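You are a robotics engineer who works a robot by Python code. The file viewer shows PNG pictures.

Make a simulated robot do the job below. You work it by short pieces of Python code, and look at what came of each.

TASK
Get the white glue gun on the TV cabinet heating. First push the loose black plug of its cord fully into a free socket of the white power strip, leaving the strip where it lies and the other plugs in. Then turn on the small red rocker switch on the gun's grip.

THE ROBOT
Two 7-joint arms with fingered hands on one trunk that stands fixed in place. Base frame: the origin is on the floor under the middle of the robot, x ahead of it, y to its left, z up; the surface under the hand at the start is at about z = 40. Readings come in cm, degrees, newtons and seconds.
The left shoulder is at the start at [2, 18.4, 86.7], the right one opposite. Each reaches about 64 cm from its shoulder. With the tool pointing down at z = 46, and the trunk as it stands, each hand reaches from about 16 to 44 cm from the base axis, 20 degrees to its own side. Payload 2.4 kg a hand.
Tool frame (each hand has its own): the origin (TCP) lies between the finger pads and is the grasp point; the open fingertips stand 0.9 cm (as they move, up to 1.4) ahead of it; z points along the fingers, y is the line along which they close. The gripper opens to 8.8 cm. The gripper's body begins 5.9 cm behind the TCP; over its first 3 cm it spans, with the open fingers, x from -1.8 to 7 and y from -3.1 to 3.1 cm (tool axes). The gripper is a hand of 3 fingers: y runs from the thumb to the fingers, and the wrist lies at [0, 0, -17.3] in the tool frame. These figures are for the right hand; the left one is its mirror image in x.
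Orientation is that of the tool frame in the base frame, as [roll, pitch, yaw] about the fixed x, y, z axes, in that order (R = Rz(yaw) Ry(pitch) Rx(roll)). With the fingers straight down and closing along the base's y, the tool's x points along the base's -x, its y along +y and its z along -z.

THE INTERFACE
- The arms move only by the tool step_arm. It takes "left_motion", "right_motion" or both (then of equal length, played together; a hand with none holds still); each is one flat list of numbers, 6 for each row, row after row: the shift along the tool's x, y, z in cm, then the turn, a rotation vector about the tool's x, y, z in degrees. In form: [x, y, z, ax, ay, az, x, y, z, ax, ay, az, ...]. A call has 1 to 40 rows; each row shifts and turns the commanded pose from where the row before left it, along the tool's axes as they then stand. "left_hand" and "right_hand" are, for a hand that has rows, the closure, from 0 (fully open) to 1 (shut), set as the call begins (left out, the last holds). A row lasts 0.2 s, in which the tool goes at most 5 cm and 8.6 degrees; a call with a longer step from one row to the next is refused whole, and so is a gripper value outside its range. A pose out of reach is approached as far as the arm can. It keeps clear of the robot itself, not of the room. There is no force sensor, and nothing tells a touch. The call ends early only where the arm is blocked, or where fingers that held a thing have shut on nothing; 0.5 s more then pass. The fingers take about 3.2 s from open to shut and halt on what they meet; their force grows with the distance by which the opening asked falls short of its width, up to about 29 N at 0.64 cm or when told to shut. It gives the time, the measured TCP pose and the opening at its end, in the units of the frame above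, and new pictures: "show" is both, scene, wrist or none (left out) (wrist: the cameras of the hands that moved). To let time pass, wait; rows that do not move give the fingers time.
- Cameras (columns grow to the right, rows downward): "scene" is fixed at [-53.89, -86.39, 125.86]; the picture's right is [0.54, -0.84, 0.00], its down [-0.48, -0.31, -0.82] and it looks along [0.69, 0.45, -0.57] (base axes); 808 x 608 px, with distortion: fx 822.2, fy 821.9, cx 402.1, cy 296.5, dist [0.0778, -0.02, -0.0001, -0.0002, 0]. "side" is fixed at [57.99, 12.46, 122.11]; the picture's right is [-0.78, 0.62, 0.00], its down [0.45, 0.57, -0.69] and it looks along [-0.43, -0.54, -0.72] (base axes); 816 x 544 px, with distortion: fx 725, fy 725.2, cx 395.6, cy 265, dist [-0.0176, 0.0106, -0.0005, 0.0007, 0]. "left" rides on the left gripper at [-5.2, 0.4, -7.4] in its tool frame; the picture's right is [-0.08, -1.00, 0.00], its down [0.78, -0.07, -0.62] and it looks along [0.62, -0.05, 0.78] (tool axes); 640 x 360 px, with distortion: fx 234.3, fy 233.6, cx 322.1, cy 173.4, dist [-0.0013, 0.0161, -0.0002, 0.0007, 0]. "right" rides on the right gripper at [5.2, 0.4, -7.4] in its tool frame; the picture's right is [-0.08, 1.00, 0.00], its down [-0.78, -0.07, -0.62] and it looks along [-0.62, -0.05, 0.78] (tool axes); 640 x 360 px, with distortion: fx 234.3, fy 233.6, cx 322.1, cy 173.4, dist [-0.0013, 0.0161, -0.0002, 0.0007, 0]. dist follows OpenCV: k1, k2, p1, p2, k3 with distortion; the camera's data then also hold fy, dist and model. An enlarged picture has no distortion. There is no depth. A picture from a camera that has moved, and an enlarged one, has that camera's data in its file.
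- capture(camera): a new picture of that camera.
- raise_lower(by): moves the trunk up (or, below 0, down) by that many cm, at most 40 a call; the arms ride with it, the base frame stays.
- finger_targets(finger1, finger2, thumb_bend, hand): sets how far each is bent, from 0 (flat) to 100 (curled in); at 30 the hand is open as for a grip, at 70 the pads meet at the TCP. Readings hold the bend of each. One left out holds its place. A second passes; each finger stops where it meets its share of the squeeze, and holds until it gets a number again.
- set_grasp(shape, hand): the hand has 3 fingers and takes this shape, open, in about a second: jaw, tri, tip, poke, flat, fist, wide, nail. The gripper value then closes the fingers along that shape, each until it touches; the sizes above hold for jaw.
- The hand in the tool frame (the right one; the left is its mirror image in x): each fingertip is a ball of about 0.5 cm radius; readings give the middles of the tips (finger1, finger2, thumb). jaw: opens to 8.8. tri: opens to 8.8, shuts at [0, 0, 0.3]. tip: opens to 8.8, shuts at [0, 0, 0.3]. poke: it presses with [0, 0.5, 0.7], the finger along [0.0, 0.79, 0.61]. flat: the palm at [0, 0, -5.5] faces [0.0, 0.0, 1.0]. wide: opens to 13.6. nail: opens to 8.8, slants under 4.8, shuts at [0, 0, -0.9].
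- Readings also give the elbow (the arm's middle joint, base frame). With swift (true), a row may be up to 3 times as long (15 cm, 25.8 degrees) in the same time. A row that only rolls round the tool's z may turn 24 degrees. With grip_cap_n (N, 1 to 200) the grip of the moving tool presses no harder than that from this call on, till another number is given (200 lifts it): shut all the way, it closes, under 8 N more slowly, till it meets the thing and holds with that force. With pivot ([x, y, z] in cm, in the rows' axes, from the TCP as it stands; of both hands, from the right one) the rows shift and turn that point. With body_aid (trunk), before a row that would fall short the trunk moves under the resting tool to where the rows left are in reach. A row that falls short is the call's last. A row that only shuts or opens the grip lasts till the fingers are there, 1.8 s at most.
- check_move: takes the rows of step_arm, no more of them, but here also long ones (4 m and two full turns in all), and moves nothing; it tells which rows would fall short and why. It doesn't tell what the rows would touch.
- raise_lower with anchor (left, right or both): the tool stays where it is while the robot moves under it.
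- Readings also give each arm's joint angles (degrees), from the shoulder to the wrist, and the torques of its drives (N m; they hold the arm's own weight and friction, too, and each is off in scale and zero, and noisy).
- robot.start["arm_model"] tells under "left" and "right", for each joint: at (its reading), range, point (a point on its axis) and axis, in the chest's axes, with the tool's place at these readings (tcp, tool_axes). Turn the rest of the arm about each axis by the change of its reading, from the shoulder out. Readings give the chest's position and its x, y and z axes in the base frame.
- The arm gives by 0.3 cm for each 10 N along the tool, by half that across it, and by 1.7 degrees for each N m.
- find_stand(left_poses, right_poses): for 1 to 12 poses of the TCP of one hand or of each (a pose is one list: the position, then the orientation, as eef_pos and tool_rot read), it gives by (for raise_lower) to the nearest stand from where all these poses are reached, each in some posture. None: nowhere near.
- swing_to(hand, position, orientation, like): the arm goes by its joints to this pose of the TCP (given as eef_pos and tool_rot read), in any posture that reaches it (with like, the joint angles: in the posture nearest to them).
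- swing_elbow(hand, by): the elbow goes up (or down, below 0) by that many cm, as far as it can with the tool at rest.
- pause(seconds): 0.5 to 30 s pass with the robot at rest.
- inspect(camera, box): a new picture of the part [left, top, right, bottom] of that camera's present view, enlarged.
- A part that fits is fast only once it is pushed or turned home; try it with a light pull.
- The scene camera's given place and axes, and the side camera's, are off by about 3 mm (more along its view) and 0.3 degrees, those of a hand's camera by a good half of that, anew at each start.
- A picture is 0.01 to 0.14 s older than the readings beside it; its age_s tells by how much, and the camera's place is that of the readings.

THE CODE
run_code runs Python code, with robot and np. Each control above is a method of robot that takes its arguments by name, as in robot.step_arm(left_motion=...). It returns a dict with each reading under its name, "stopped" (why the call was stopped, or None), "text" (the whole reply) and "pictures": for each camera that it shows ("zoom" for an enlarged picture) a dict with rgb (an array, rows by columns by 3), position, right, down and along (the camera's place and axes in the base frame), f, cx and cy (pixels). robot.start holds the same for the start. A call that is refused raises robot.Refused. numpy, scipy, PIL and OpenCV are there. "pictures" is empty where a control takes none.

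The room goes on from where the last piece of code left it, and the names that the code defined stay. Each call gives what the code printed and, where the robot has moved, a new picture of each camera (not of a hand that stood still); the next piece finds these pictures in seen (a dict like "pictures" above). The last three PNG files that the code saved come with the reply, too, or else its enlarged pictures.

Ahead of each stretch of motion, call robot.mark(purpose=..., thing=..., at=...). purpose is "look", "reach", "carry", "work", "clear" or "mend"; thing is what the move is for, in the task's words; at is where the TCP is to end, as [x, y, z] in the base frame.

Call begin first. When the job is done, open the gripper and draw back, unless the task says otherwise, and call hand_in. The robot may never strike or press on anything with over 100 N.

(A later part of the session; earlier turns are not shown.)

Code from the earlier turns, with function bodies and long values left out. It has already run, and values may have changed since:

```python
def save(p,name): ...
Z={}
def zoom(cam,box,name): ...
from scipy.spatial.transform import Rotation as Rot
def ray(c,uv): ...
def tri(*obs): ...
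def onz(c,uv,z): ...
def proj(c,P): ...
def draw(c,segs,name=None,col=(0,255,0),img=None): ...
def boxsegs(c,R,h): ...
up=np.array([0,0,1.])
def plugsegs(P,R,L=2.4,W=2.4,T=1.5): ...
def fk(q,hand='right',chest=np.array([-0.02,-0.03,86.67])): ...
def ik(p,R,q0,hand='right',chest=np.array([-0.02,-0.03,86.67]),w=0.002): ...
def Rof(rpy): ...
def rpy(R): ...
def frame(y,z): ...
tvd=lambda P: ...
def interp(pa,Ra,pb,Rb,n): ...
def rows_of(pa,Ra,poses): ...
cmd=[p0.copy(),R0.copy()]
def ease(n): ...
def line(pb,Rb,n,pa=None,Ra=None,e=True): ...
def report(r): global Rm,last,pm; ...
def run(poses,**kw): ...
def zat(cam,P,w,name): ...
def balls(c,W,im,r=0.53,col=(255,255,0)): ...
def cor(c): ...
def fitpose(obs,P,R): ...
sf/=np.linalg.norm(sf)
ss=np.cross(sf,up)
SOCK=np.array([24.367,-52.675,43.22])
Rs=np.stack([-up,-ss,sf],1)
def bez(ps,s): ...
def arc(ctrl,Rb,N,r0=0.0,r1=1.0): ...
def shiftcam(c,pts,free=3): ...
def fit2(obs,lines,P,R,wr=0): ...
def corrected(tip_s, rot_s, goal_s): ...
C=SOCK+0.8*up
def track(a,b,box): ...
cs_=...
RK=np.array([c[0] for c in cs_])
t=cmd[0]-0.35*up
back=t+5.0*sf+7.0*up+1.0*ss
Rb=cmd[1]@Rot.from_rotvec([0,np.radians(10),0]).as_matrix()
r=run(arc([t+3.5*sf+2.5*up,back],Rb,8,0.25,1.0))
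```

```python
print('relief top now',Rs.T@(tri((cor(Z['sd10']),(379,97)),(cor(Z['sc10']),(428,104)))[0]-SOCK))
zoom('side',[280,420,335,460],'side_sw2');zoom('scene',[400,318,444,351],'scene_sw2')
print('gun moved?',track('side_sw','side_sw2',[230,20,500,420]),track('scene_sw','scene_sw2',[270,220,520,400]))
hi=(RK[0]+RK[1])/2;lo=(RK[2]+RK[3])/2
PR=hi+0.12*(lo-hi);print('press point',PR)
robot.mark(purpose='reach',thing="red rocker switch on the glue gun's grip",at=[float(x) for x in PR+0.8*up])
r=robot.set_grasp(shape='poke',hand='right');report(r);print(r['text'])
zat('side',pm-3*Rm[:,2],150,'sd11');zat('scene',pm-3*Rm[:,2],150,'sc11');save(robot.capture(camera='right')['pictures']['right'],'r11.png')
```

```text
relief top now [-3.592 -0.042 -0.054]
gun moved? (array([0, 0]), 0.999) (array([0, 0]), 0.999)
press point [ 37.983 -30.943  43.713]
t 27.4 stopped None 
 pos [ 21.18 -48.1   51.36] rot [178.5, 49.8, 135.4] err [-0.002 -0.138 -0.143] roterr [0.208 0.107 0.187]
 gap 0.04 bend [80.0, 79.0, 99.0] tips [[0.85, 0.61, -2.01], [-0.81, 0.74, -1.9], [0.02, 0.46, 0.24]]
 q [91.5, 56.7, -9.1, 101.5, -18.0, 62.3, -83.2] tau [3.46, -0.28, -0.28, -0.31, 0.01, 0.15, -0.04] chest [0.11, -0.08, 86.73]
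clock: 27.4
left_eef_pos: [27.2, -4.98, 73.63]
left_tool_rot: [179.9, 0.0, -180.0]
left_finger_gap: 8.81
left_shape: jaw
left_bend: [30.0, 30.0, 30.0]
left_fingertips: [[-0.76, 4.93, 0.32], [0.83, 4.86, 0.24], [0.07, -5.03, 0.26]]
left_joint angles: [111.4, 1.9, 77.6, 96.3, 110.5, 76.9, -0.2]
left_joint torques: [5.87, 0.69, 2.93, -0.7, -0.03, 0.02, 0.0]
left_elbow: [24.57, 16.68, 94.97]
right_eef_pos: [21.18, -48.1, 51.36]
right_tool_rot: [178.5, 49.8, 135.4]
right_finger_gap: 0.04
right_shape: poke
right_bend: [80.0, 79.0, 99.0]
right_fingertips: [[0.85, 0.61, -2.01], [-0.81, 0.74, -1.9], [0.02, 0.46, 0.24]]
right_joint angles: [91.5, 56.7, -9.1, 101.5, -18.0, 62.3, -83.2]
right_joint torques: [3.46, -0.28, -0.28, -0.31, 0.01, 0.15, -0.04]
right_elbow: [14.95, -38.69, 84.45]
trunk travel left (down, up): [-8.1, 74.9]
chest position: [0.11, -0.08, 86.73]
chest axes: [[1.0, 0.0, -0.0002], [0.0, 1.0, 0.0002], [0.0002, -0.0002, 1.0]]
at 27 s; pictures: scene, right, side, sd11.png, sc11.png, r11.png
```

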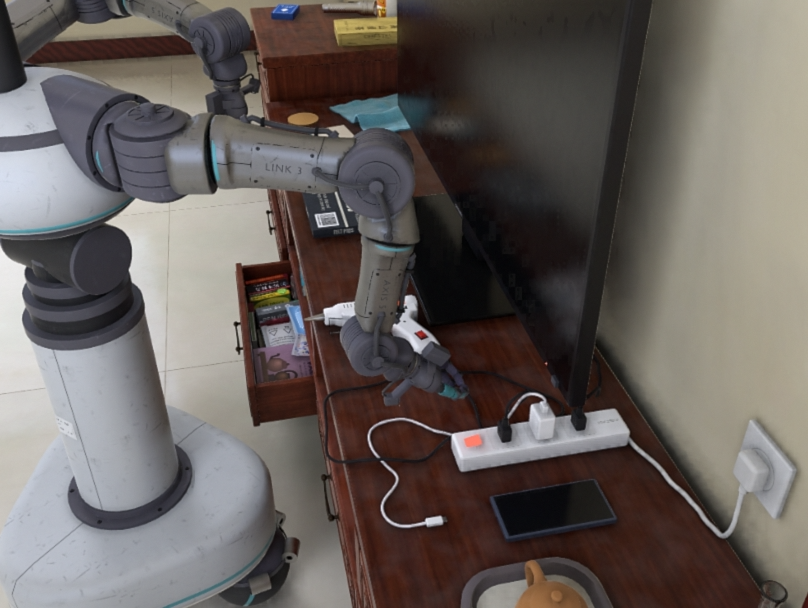

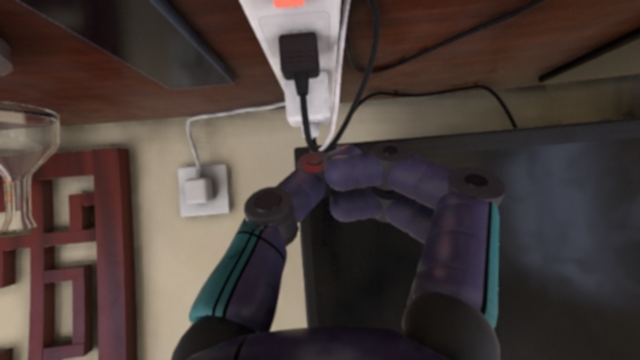

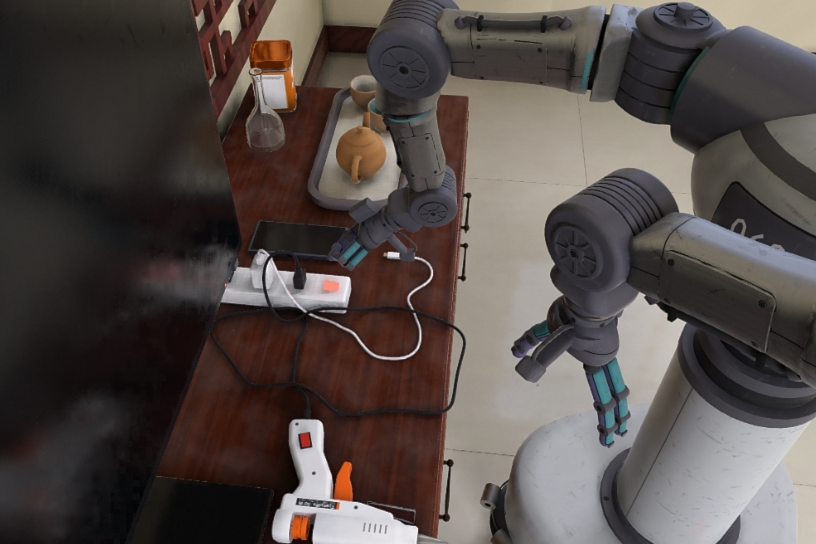

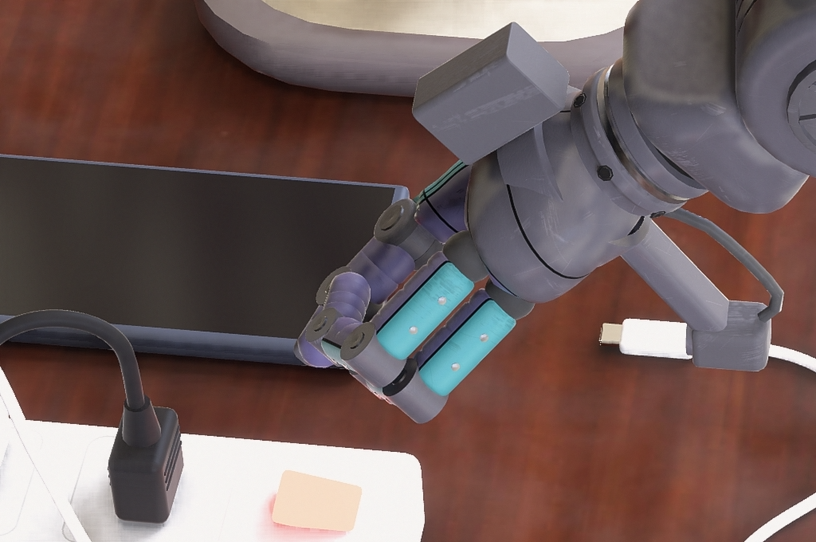

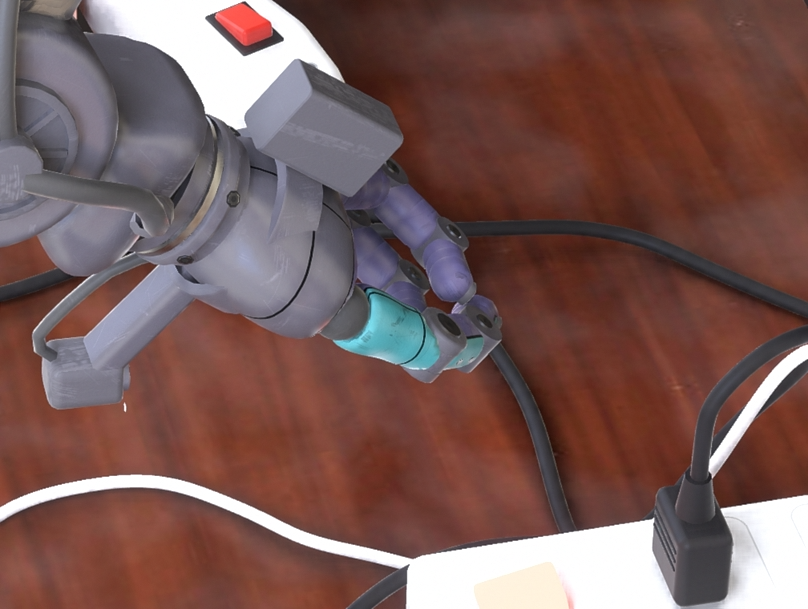

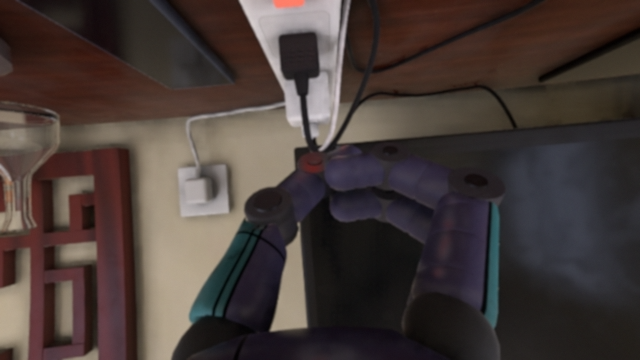

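```python
b=np.radians(15)
Rk=frame(ss,-np.cos(b)*up-np.sin(b)*sf)
th=np.array([0.0,0.48,0.24])
ptouch=PR+0.55*up-Rk@th
phov=ptouch+1.0*up
poses=arc([cmd[0]+np.array([1.5,7,1.5]),phov+np.array([-1.5,-1.5,7]),phov],Rk,16,0,0.85)
q=np.array(last['right_joint angles'])
for p,R in poses[1::2]:
    q,e=ik(p,R,q);pts=fk(q)[2];print(p,q.round(0),'tv',tvd(pts[[3,5]]).round(1),'elbow',pts[3].round(1))
ck=robot.check_move(right_motion=rows_of(cmd[0],cmd[1],poses))['text'];print(ck)
assert ck.startswith('every row')
robot.mark(purpose='reach',thing="red rocker switch on the glue gun's grip",at=[float(x) for x in phov])
r=run(poses)
zat('right',PR+0.5*up,200,'r12');zat('side',PR+0.7*up,70,'sd12');zat('scene',PR+0.7*up,55,'sc12')
w=pm+Rm@np.array(last['right_fingertips'][2]);print('thumb',w,w-PR)
for k in('r12','sd12','sc12'): print(k,proj(Z[k],np.array([w,PR])))
```

```text
[ 21.403 -47.157  51.665] [ 95.  56. -11. 104. -17.  61. -84.] tv [24.8 27.2] elbow [ 15.2 -38.5  85.2]
[ 22.533 -44.833  52.018] [100.  51. -13. 109. -12.  56. -86.] tv [24.4 26.9] elbow [ 16.7 -37.5  86.7]
[ 25.276 -41.364  52.186] [104.  43. -11. 111.  -2.  46. -87.] tv [24.3 25.7] elbow [ 19.3 -35.1  88.4]
[ 29.391 -37.539  51.686] [104.  31.  -8. 105.  10.  30. -87.] tv [24.9 23.4] elbow [ 22.3 -31.   89.2]
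[ 33.507 -34.317  50.253] [100.  19.  -8.  92.  19.  12. -84.] tv [26.4 20.8] elbow [ 24.6 -26.6  87.9]
[ 36.25  -32.307  48.167] [ 92.  12. -10.  77.  23.  -2. -79.] tv [27.8 18.9] elbow [ 25.4 -23.8  85.1]
[ 37.38  -31.441  46.266] [ 86.   9. -12.  67.  24.  -7. -76.] tv [28.6 18.4] elbow [ 25.3 -22.7  82.6]
[ 37.601 -31.241  45.495] [ 84.   8. -12.  64.  25.  -9. -75.] tv [28.9 18.4] elbow [ 25.1 -22.5  81.6]
every row is in reach
right fingertips at the last pose, as now bent (base frame): [[37.2, -30.0, 47.1], [38.3, -31.0, 47.5], [38.0, -31.0, 45.2]]
t 31.0 stopped None 
 pos [ 37.63 -31.47  45.37] rot [179.9, 15.2, 135.5] err [ 0.029 -0.229 -0.125] roterr [-0.135 -0.2   -0.131]
 gap 0.04 bend [81.0, 81.0, 35.0] tips [[0.82, 0.76, -2.24], [-0.77, 0.74, -2.21], [0.02, -0.05, 0.3]]
 q [83.3, 8.1, -13.0, 63.5, 29.4, -8.9, -79.1] tau [7.15, 0.74, -0.72, -1.48, -0.03, -0.01, -0.02] chest [0.04, -0.01, 86.64]
thumb [ 37.638 -31.547  45.075] [-0.345 -0.604  1.362]
r12 [[269.541 241.791]
 [317.733 151.806]]
sd12 [[403.87  177.289]
 [419.937 303.56 ]]
sc12 [[428.546 289.621]
 [397.14  352.616]]
at 31 s; pictures: scene, right, side, r12.png, sd12.png, sc12.png
```

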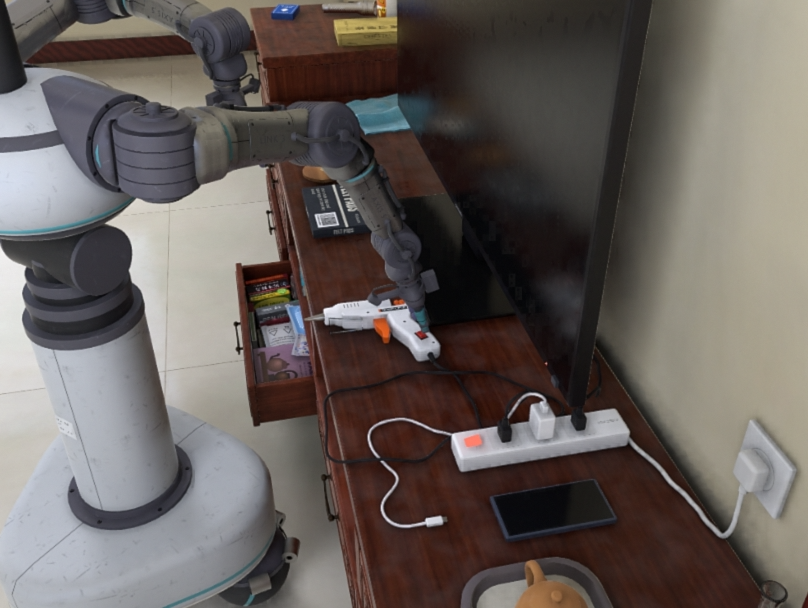

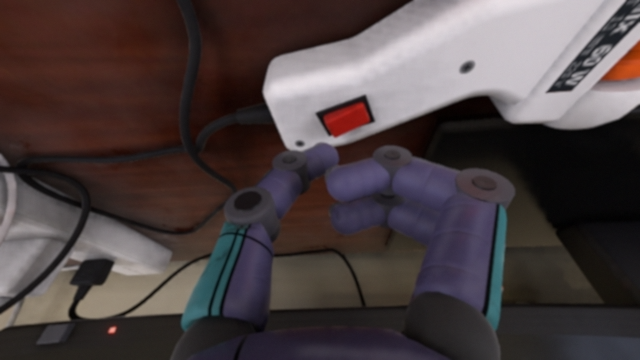

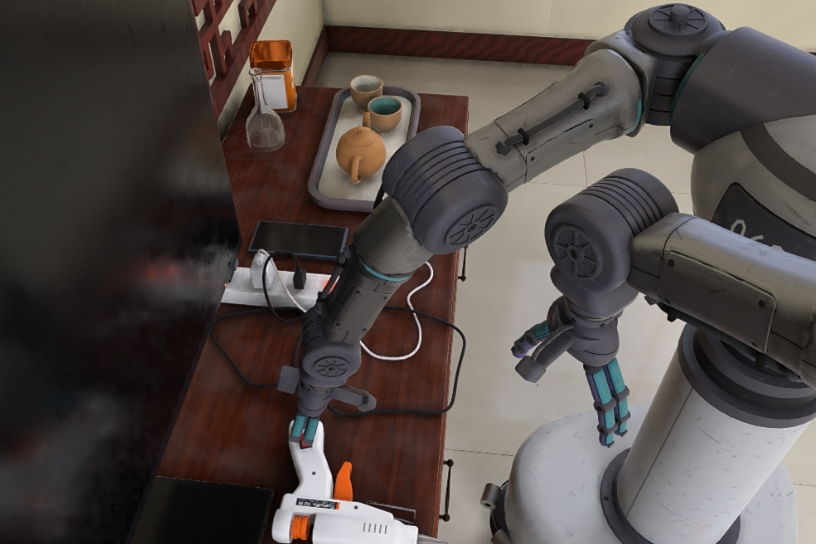

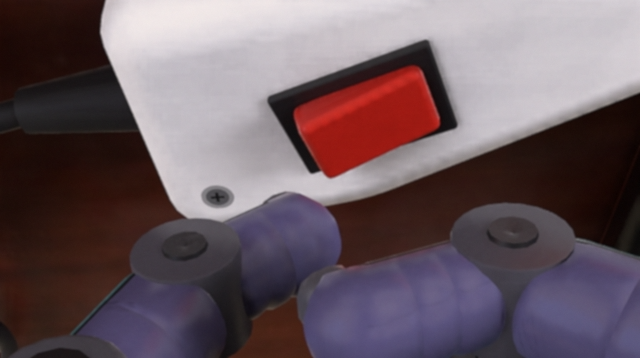

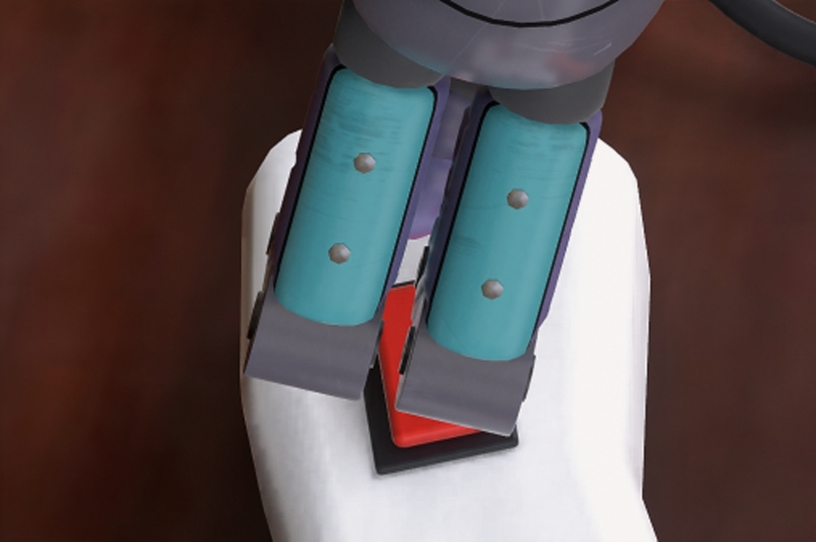

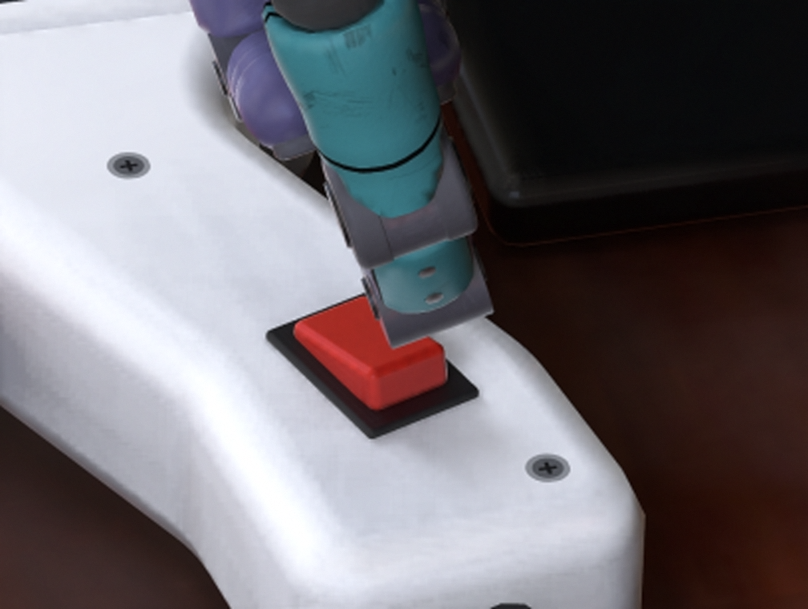

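```python
c=robot.capture(camera='right');print(c['text'][:600])
scr=tri((Z['side_sw'],(265,55)),(Z['scene_sw'],(583,427)))[0]
fr=[tri((Z['side_sw'],a),(Z['scene_sw'],b))[0] for a,b in [((279,189),(508,344)),((439,158),(395,387)),((475,362),(280,281)),((312,395),(394,235))]]
hc0=Z['r12']
pts=[(scr,(218,197)),(fr[0],(310,173)),(fr[1],(268,101)),(fr[2],(430,44)),(fr[3],(457,127))]
hc=shiftcam(hc0,[(Rs.T@(p-SOCK),uv) for p,uv in pts])
def onplane(c,uv,p,nrm):
    o,d=ray(c,uv);return o+d*((p-o)@nrm)/(d@nrm)
# distal joint of the thumb: the scene camera sees its axle, the hand camera its cap
J=tri((Z['sc12'],(428,297)),(hc,(194,276)));print('joint',J)
for x in(-0.1,0,0.1):
    T=onplane(hc,(297,238),J[0]+x*Rm[:,0],Rm[:,0]);d=T-PR;print(x,'thumb - press point (front,side,up)',d@sf,d@ss,d[2],'in tool',Rm.T@(T-pm),proj(Z['sd12'],T))
```

```text
taken
shift [-0.186  0.018  0.044] res [ 0.6  0.4  0.5  1.1  0.6  1.6 -2.2 -2.2  0.8 -0.6]
joint (array([ 36.708, -32.094,  45.777]), [0.008, 0.008])
-0.1 thumb - press point (front,side,up) -0.20432558492616815 -0.5157490174375002 1.319946230551615 in tool [0.006 0.107 0.348] [[398.887 192.224]]
0 thumb - press point (front,side,up) -0.0690366546514332 -0.5096043850616084 1.4364334193748505 in tool [0.106 0.113 0.2  ] [[410.483 188.032]]
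0.1 thumb - press point (front,side,up) 0.06625227562329919 -0.503459752685709 1.552920608198086 in tool [0.206 0.12  0.052] [[422.104 183.829]]
at 31 s; pictures: none, as the robot has not moved
```

```python
lat=0.53*ss+0.08*sf
t=cmd[0]+lat-1.3*up
robot.mark(purpose='work',thing="press on the red rocker switch on the glue gun's grip",at=[float(x) for x in t])
r=run(arc([cmd[0]+lat,cmd[0]+lat-0.2*up,cmd[0]+lat-0.6*up,t],Rk,9))
zat('right',PR+0.3*up,200,'r13');zat('scene',PR+0.7*up,55,'sc13')
print('gun',track('sc12','sc13',[500,430,650,560]))
```

```text
t 32.8 stopped None 
 pos [ 37.95 -30.82  44.27] rot [179.9, 15.2, 135.4] err [ 0.033 -0.013  0.075] roterr [-0.109 -0.2   -0.034]
 gap 0.04 bend [81.0, 81.0, 92.0] tips [[0.82, 0.76, -2.24], [-0.77, 0.74, -2.21], [-0.02, 0.31, 0.07]]
 q [80.1, 6.7, -14.2, 59.3, 29.9, -10.2, -77.0] tau [5.41, 0.25, 0.23, -0.5, 0.0, -0.15, -0.08] chest [0.01, 0.01, 86.65]
gun (array([0, 0]), 0.991)
at 33 s; pictures: scene, right, side, r13.png, sc13.png
```

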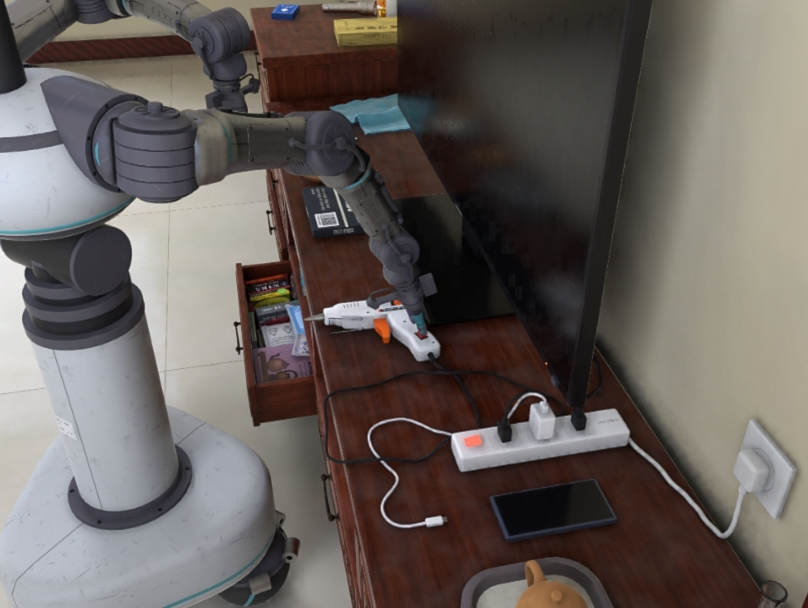

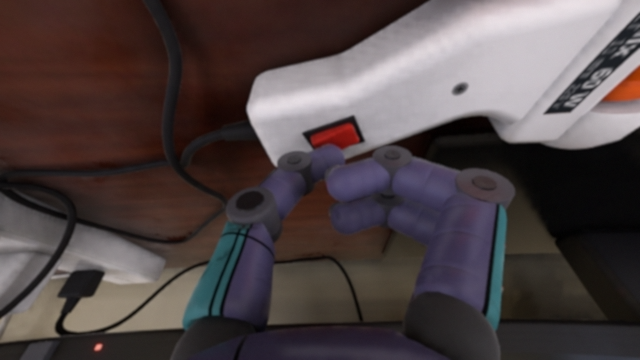

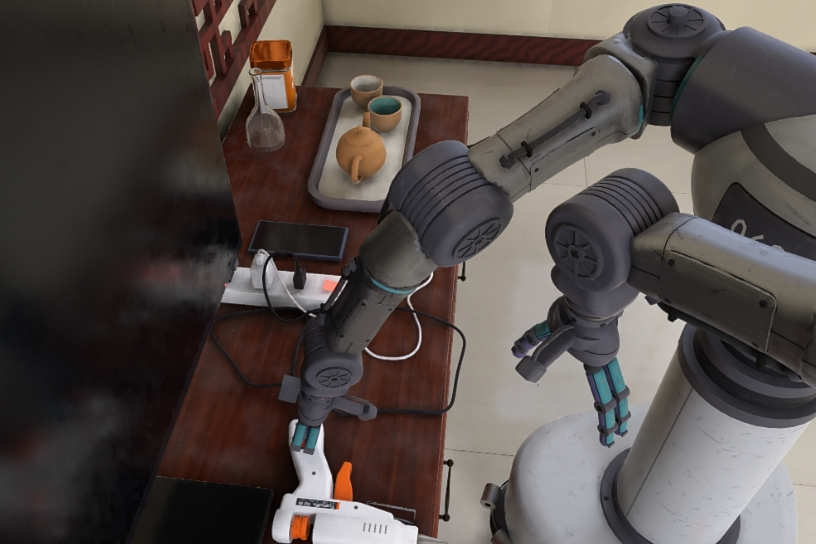

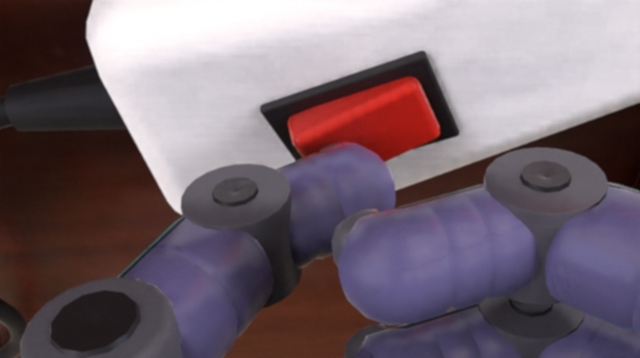

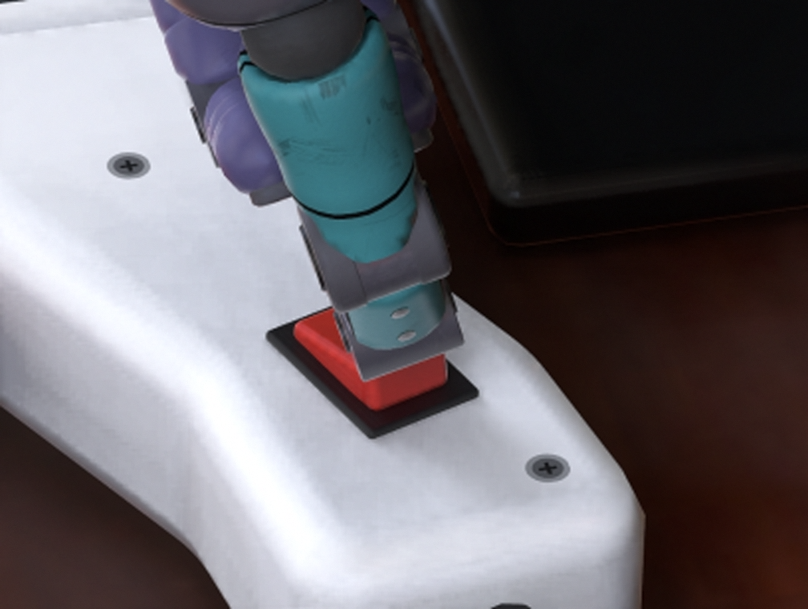

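```python
hc=shiftcam(Z['r13'],[(Rs.T@(p-SOCK),uv) for p,uv in [(fr[1],(262,109)),(fr[2],(427,54)),(fr[3],(459,135))]])
J=tri((Z['sc13'],(400,332)),(hc,(244,222)));print('joint',J)
mid=(hi+lo)/2;ax=(hi-lo);ax[2]=0;ax/=np.linalg.norm(ax);cr=np.cross(up,ax);fc=np.mean(fr,0)
print('ax',ax,'frame centre',fc,'hi',(hi-fc)@ax,'lo',(lo-fc)@ax,'PR',(PR-fc)@ax)
for x in(-0.1,0,0.1):
    T=onplane(hc,(349,190),J[0]+x*Rm[:,0],Rm[:,0]);d=T-fc;print(x,'along',d@ax,'across',d@cr,'z',T[2])
```

```text
shift [-0.117  0.017 -0.101] res [ 0.5  2.7 -1.8 -1.   1.5 -1.7]
joint (array([ 37.109, -31.502,  44.796]), [0.001, 0.001])
ax [-0.423 -0.906  0.   ] frame centre [ 38.187 -30.486  43.26 ] hi 0.6859159893699287 lo -0.8596540355418635 PR 0.5004475863805155
-0.1 along 0.29083020853559355 across 0.1202989737145377 z 44.203582372646665
0 along 0.24402901275130007 across -0.005238149346295084 z 44.31523612093354
0.1 along 0.19722781696700636 across -0.13077527240713582 z 44.426889869220425
at 33 s; pictures: none, as the robot has not moved
```

```python
t=cmd[0]+0.4*ax-0.45*up
robot.mark(purpose='work',thing="press on the red rocker switch on the glue gun's grip",at=[float(x) for x in t])
r=run(arc([cmd[0]+0.3*ax-0.05*up,t],Rk,5))
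zat('right',PR+0.3*up,200,'r14');zat('scene',PR+0.7*up,55,'sc14')
print('gun',track('sc12','sc14',[500,430,650,560]))
```

```text
t 34.3 stopped None 
 pos [ 38.   -31.24  44.12] rot [179.8, 15.3, 135.4] err [ 0.253 -0.07   0.375] roterr [-0.209 -0.3   -0.035]
 gap 0.04 bend [81.0, 81.0, 97.0] tips [[0.82, 0.76, -2.24], [-0.77, 0.74, -2.21], [0.02, 0.43, -0.03]]
 q [79.4, 7.4, -13.8, 58.1, 29.7, -10.4, -77.4] tau [3.57, 0.28, 0.38, -0.2, 0.02, -0.05, -0.08] chest [-0.04, 0.09, 86.65]
gun (array([1, 1]), 0.989)
at 34 s; pictures: scene, side, r14.png, sc14.png
```

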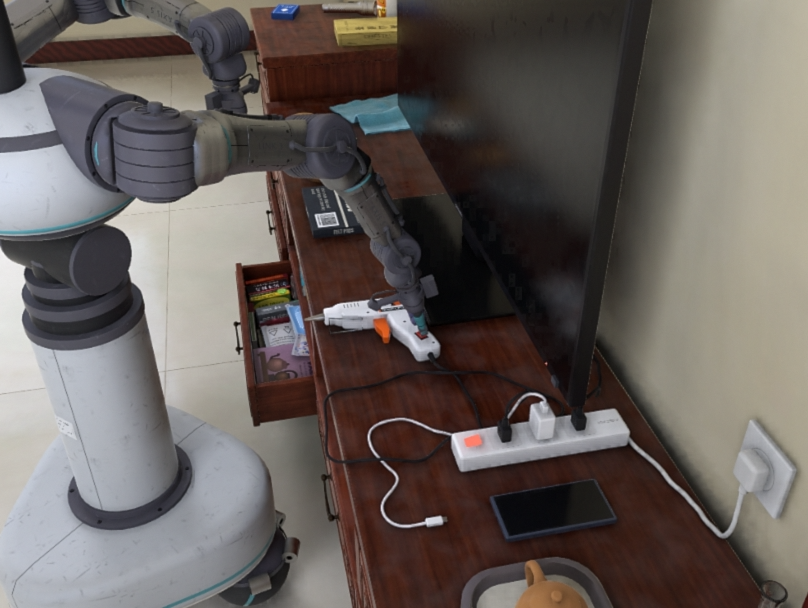

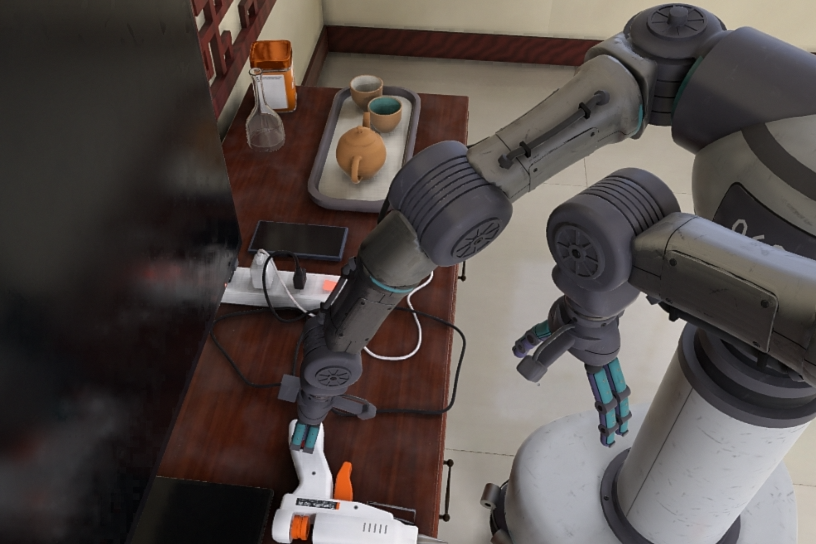

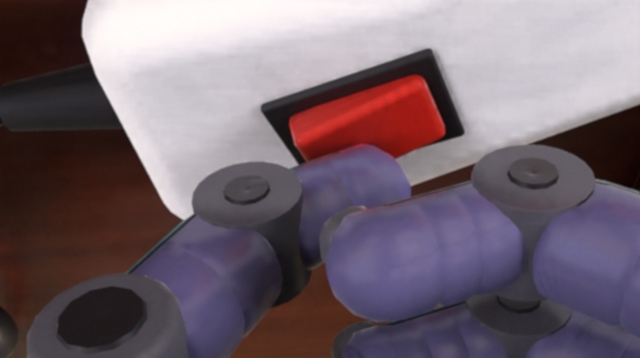

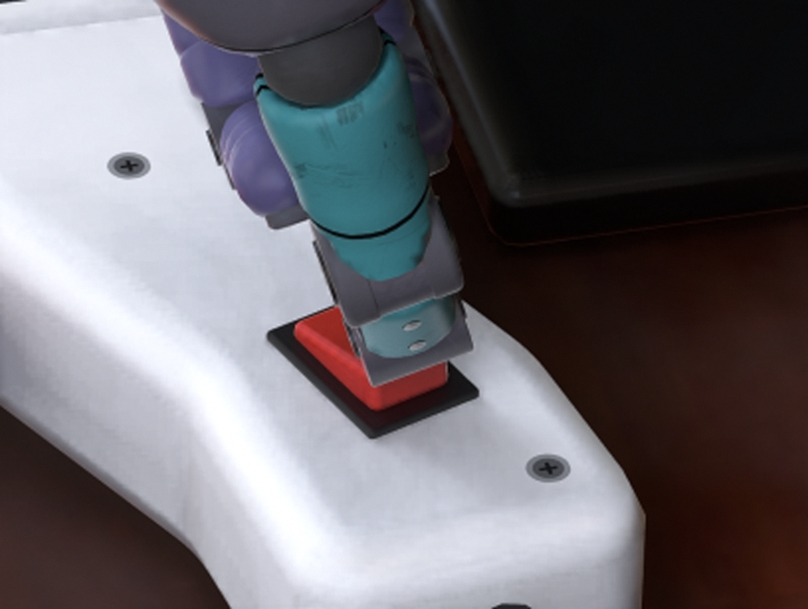

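```python
t=cmd[0]+1.05*up
robot.mark(purpose='mend',thing="set the fingertip on the raised end of the red rocker switch",at=[float(x) for x in t])
r=run(line(t,Rk,3))
zat('right',PR+0.3*up,200,'r15');zat('scene',PR+0.7*up,55,'sc15')
w=pm+Rm@np.array(last['right_fingertips'][2]);d=w-fc;print('reading: along',d@ax,'across',d@cr,'z',w[2])
```

```text
t 35.4 stopped None 
 pos [ 37.88 -31.27  44.75] rot [180.0, 15.1, 135.4] err [ 0.133 -0.1   -0.045] roterr [-0.009 -0.1   -0.034]
 gap 0.04 bend [81.0, 81.0, 33.0] tips [[0.82, 0.76, -2.24], [-0.77, 0.74, -2.21], [0.04, -0.58, 0.45]]
 q [81.3, 7.5, -13.7, 60.7, 29.3, -9.9, -77.7] tau [7.39, -0.38, -0.78, -1.39, 0.02, 0.03, 0.01] chest [0.01, -0.09, 86.65]
reading: along 1.4133537323258847 across -0.06607787439764698 z 44.30511713575864
at 35 s; pictures: scene, right, side, r15.png, sc15.png
```

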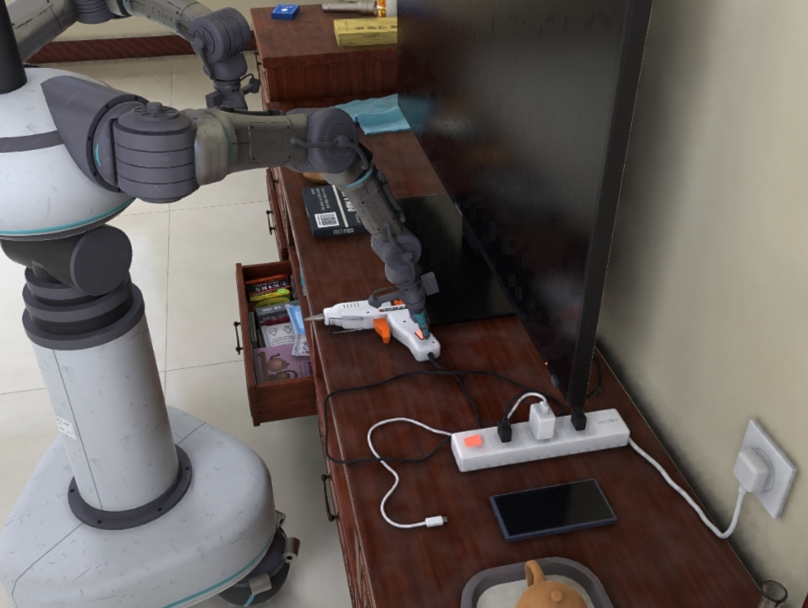

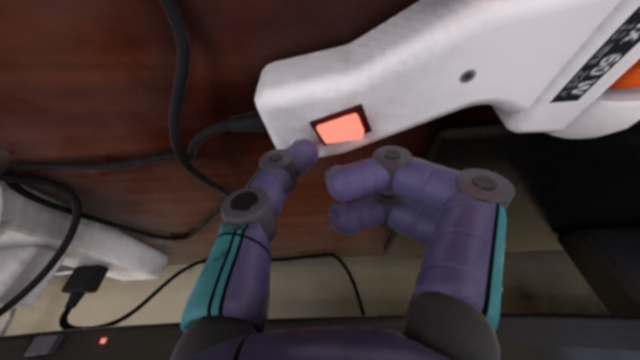

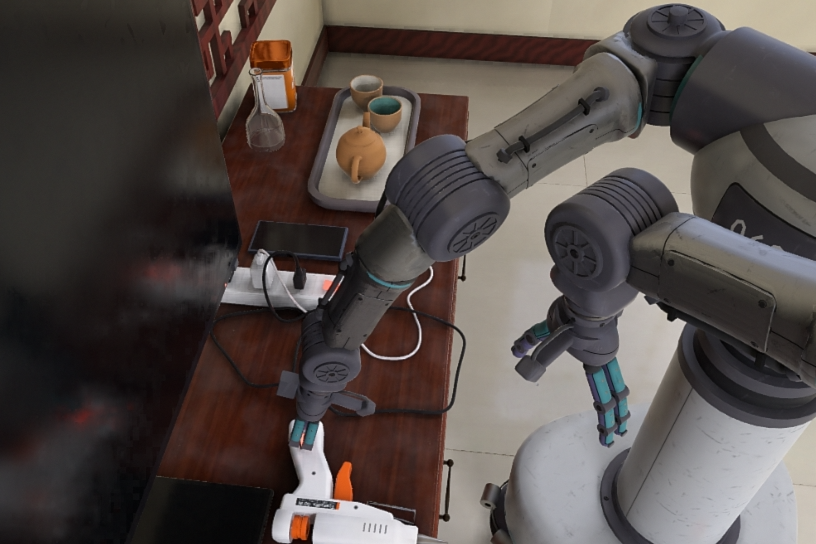

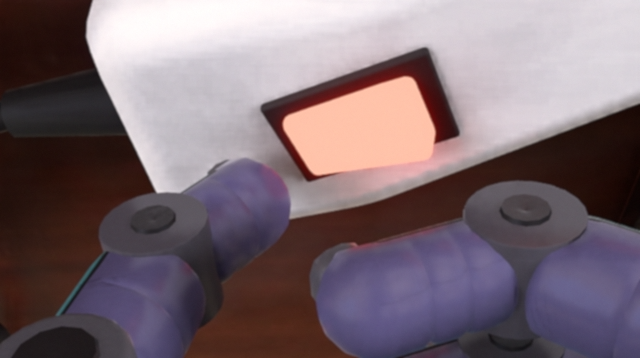

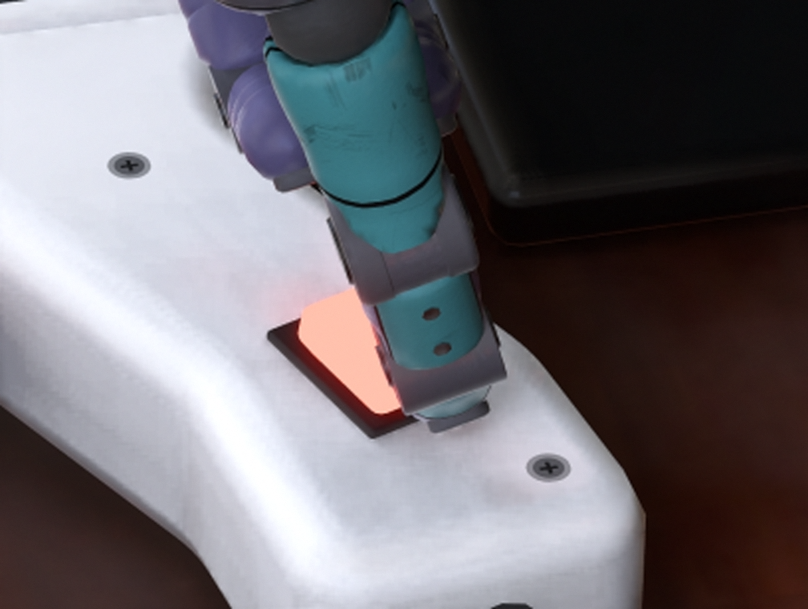

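```python
end=cmd[0]+15*up+8*sf-4*ss
poses=arc([cmd[0]+8*up,end],Rk,10)
ck=robot.check_move(right_motion=rows_of(cmd[0],cmd[1],poses))['text'];print(ck,end)
assert ck.startswith('every row')
robot.mark(purpose='clear',thing='glue gun, switched on',at=[float(x) for x in end])
r=run(poses,right_hand=0.0)
r=robot.set_grasp(shape='jaw',hand='right');report(r)
zoom('scene',[400,318,444,351],'scene_sw3');zat('scene',C,60,'sc16')
print('gun',track('scene_sw','scene_sw3',[540,390,700,520]),'plug',track('sc10','sc16',[330,130,520,430]),'strip',track('sc5','sc16',[540,380,700,500]))
zoom('scene',[440,385,640,485],'f_strip');zoom('scene',[295,280,455,390],'f_gun');zoom('side',[195,235,480,470],'f_side')
```

```text
every row is in reach
right fingertips at the last pose, as now bent (base frame): [[28.9, -27.0, 61.7], [29.9, -28.1, 62.1], [29.1, -28.9, 59.3]] [ 29.244 -28.395  59.795]
t 37.9 stopped None 
 pos [ 29.21 -28.36  59.79] rot [180.0, 15.1, 135.4] err [-0.034  0.035 -0.005] roterr [-0.009 -0.1   -0.034]
 gap 0.04 bend [81.0, 81.0, 34.0] tips [[0.82, 0.76, -2.24], [-0.77, 0.74, -2.21], [0.0, -0.1, 0.31]]
 q [125.9, 9.3, -11.3, 122.0, 22.2, 10.4, -81.4] tau [6.27, -1.65, -0.05, -0.55, 0.05, 0.08, 0.0] chest [0.01, -0.09, 86.65]
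t 38.8 stopped None 
 pos [ 29.23 -28.4   59.75] rot [180.0, 15.1, 135.4] err [-0.014 -0.005 -0.045] roterr [-0.009 -0.1   -0.034]
 gap 8.64 bend [32.0, 32.0, 31.0] tips [[0.82, 4.64, 0.38], [-0.84, 4.8, 0.45], [-0.08, -4.9, 0.22]]
 q [125.8, 9.4, -11.3, 121.8, 22.1, 10.4, -81.4] tau [6.22, -1.17, -0.22, -0.77, 0.0, 0.04, -0.04] chest [-0.0, -0.09, 86.65]
gun (array([1, 0]), 0.999) plug (array([0, 0]), 0.999) strip (array([-2, -3]), 0.971)
at 39 s; pictures: scene, right, side, f_strip.png, f_gun.png, f_side.png
```

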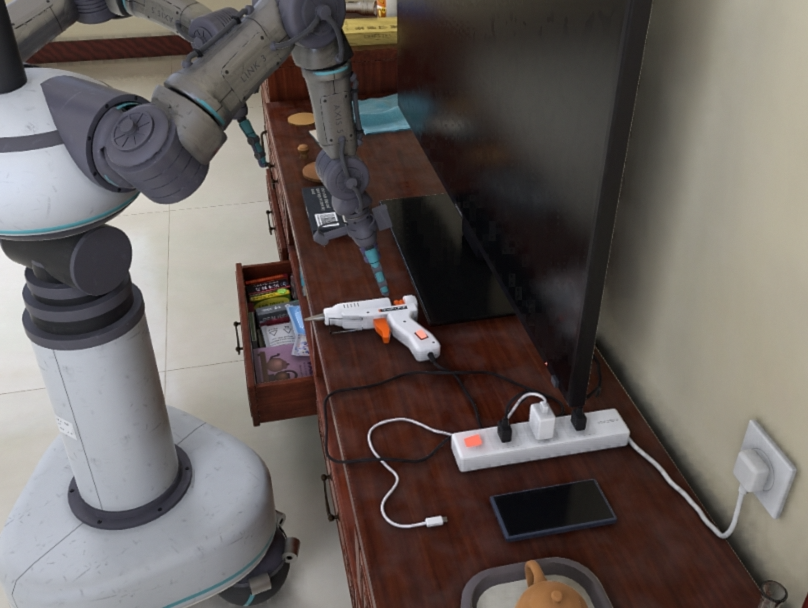

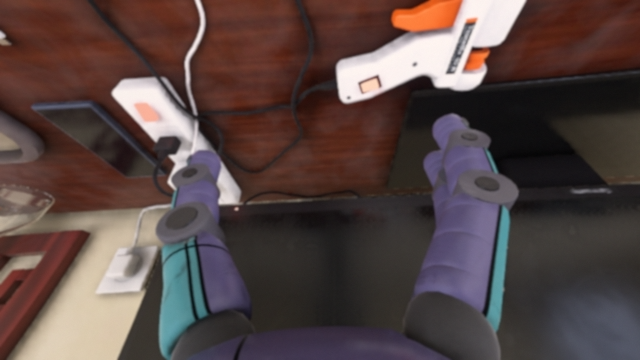

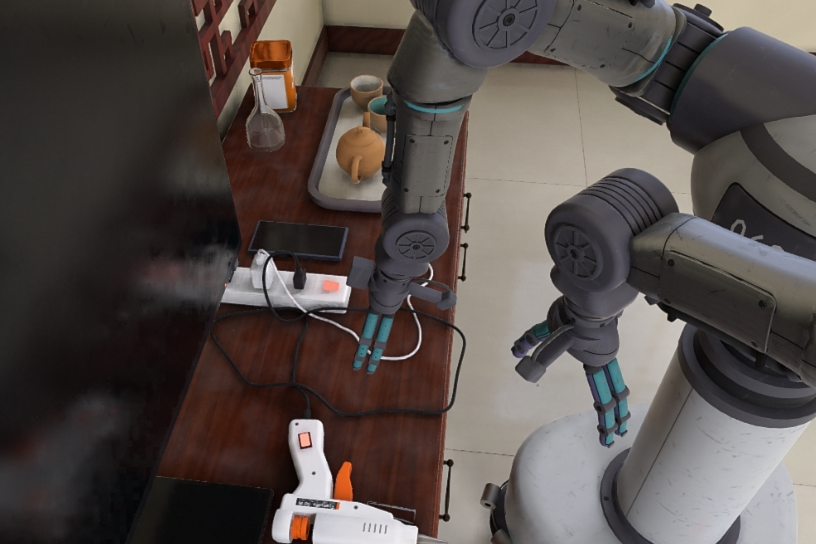

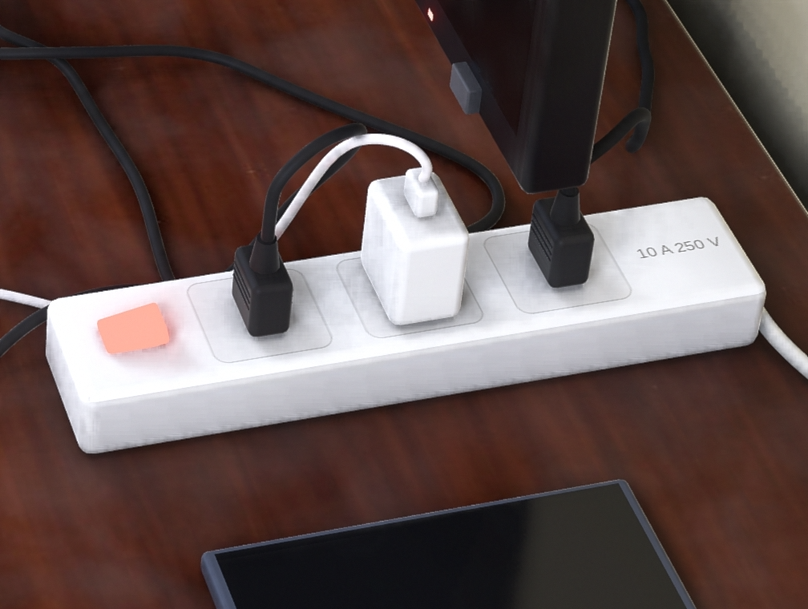

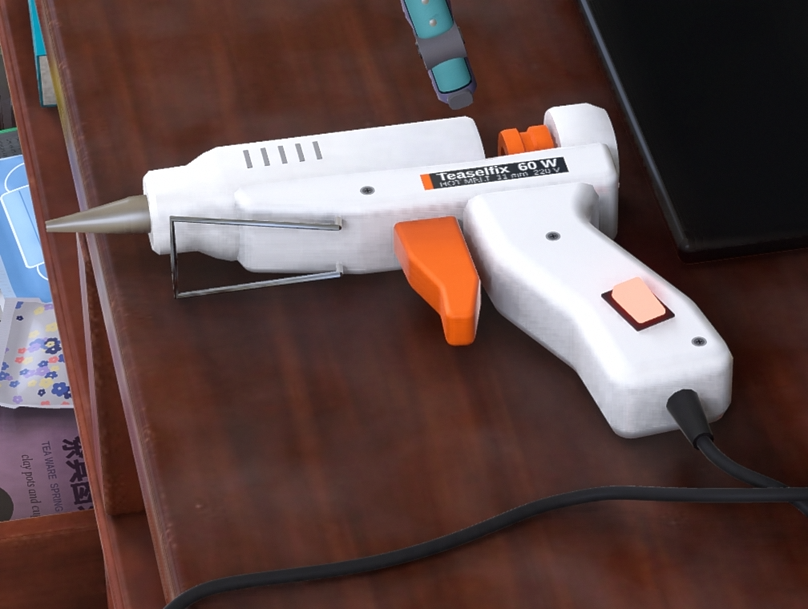

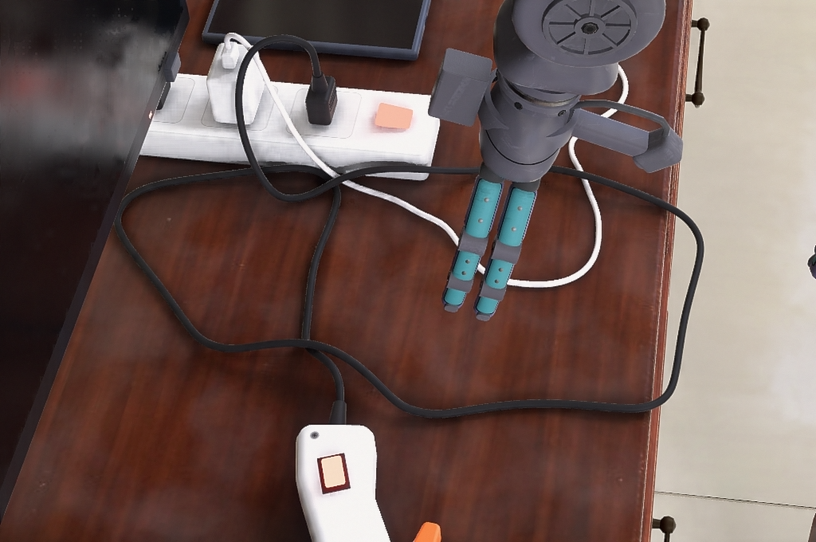

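Request:
hand_in()

```text
Handed in.
```

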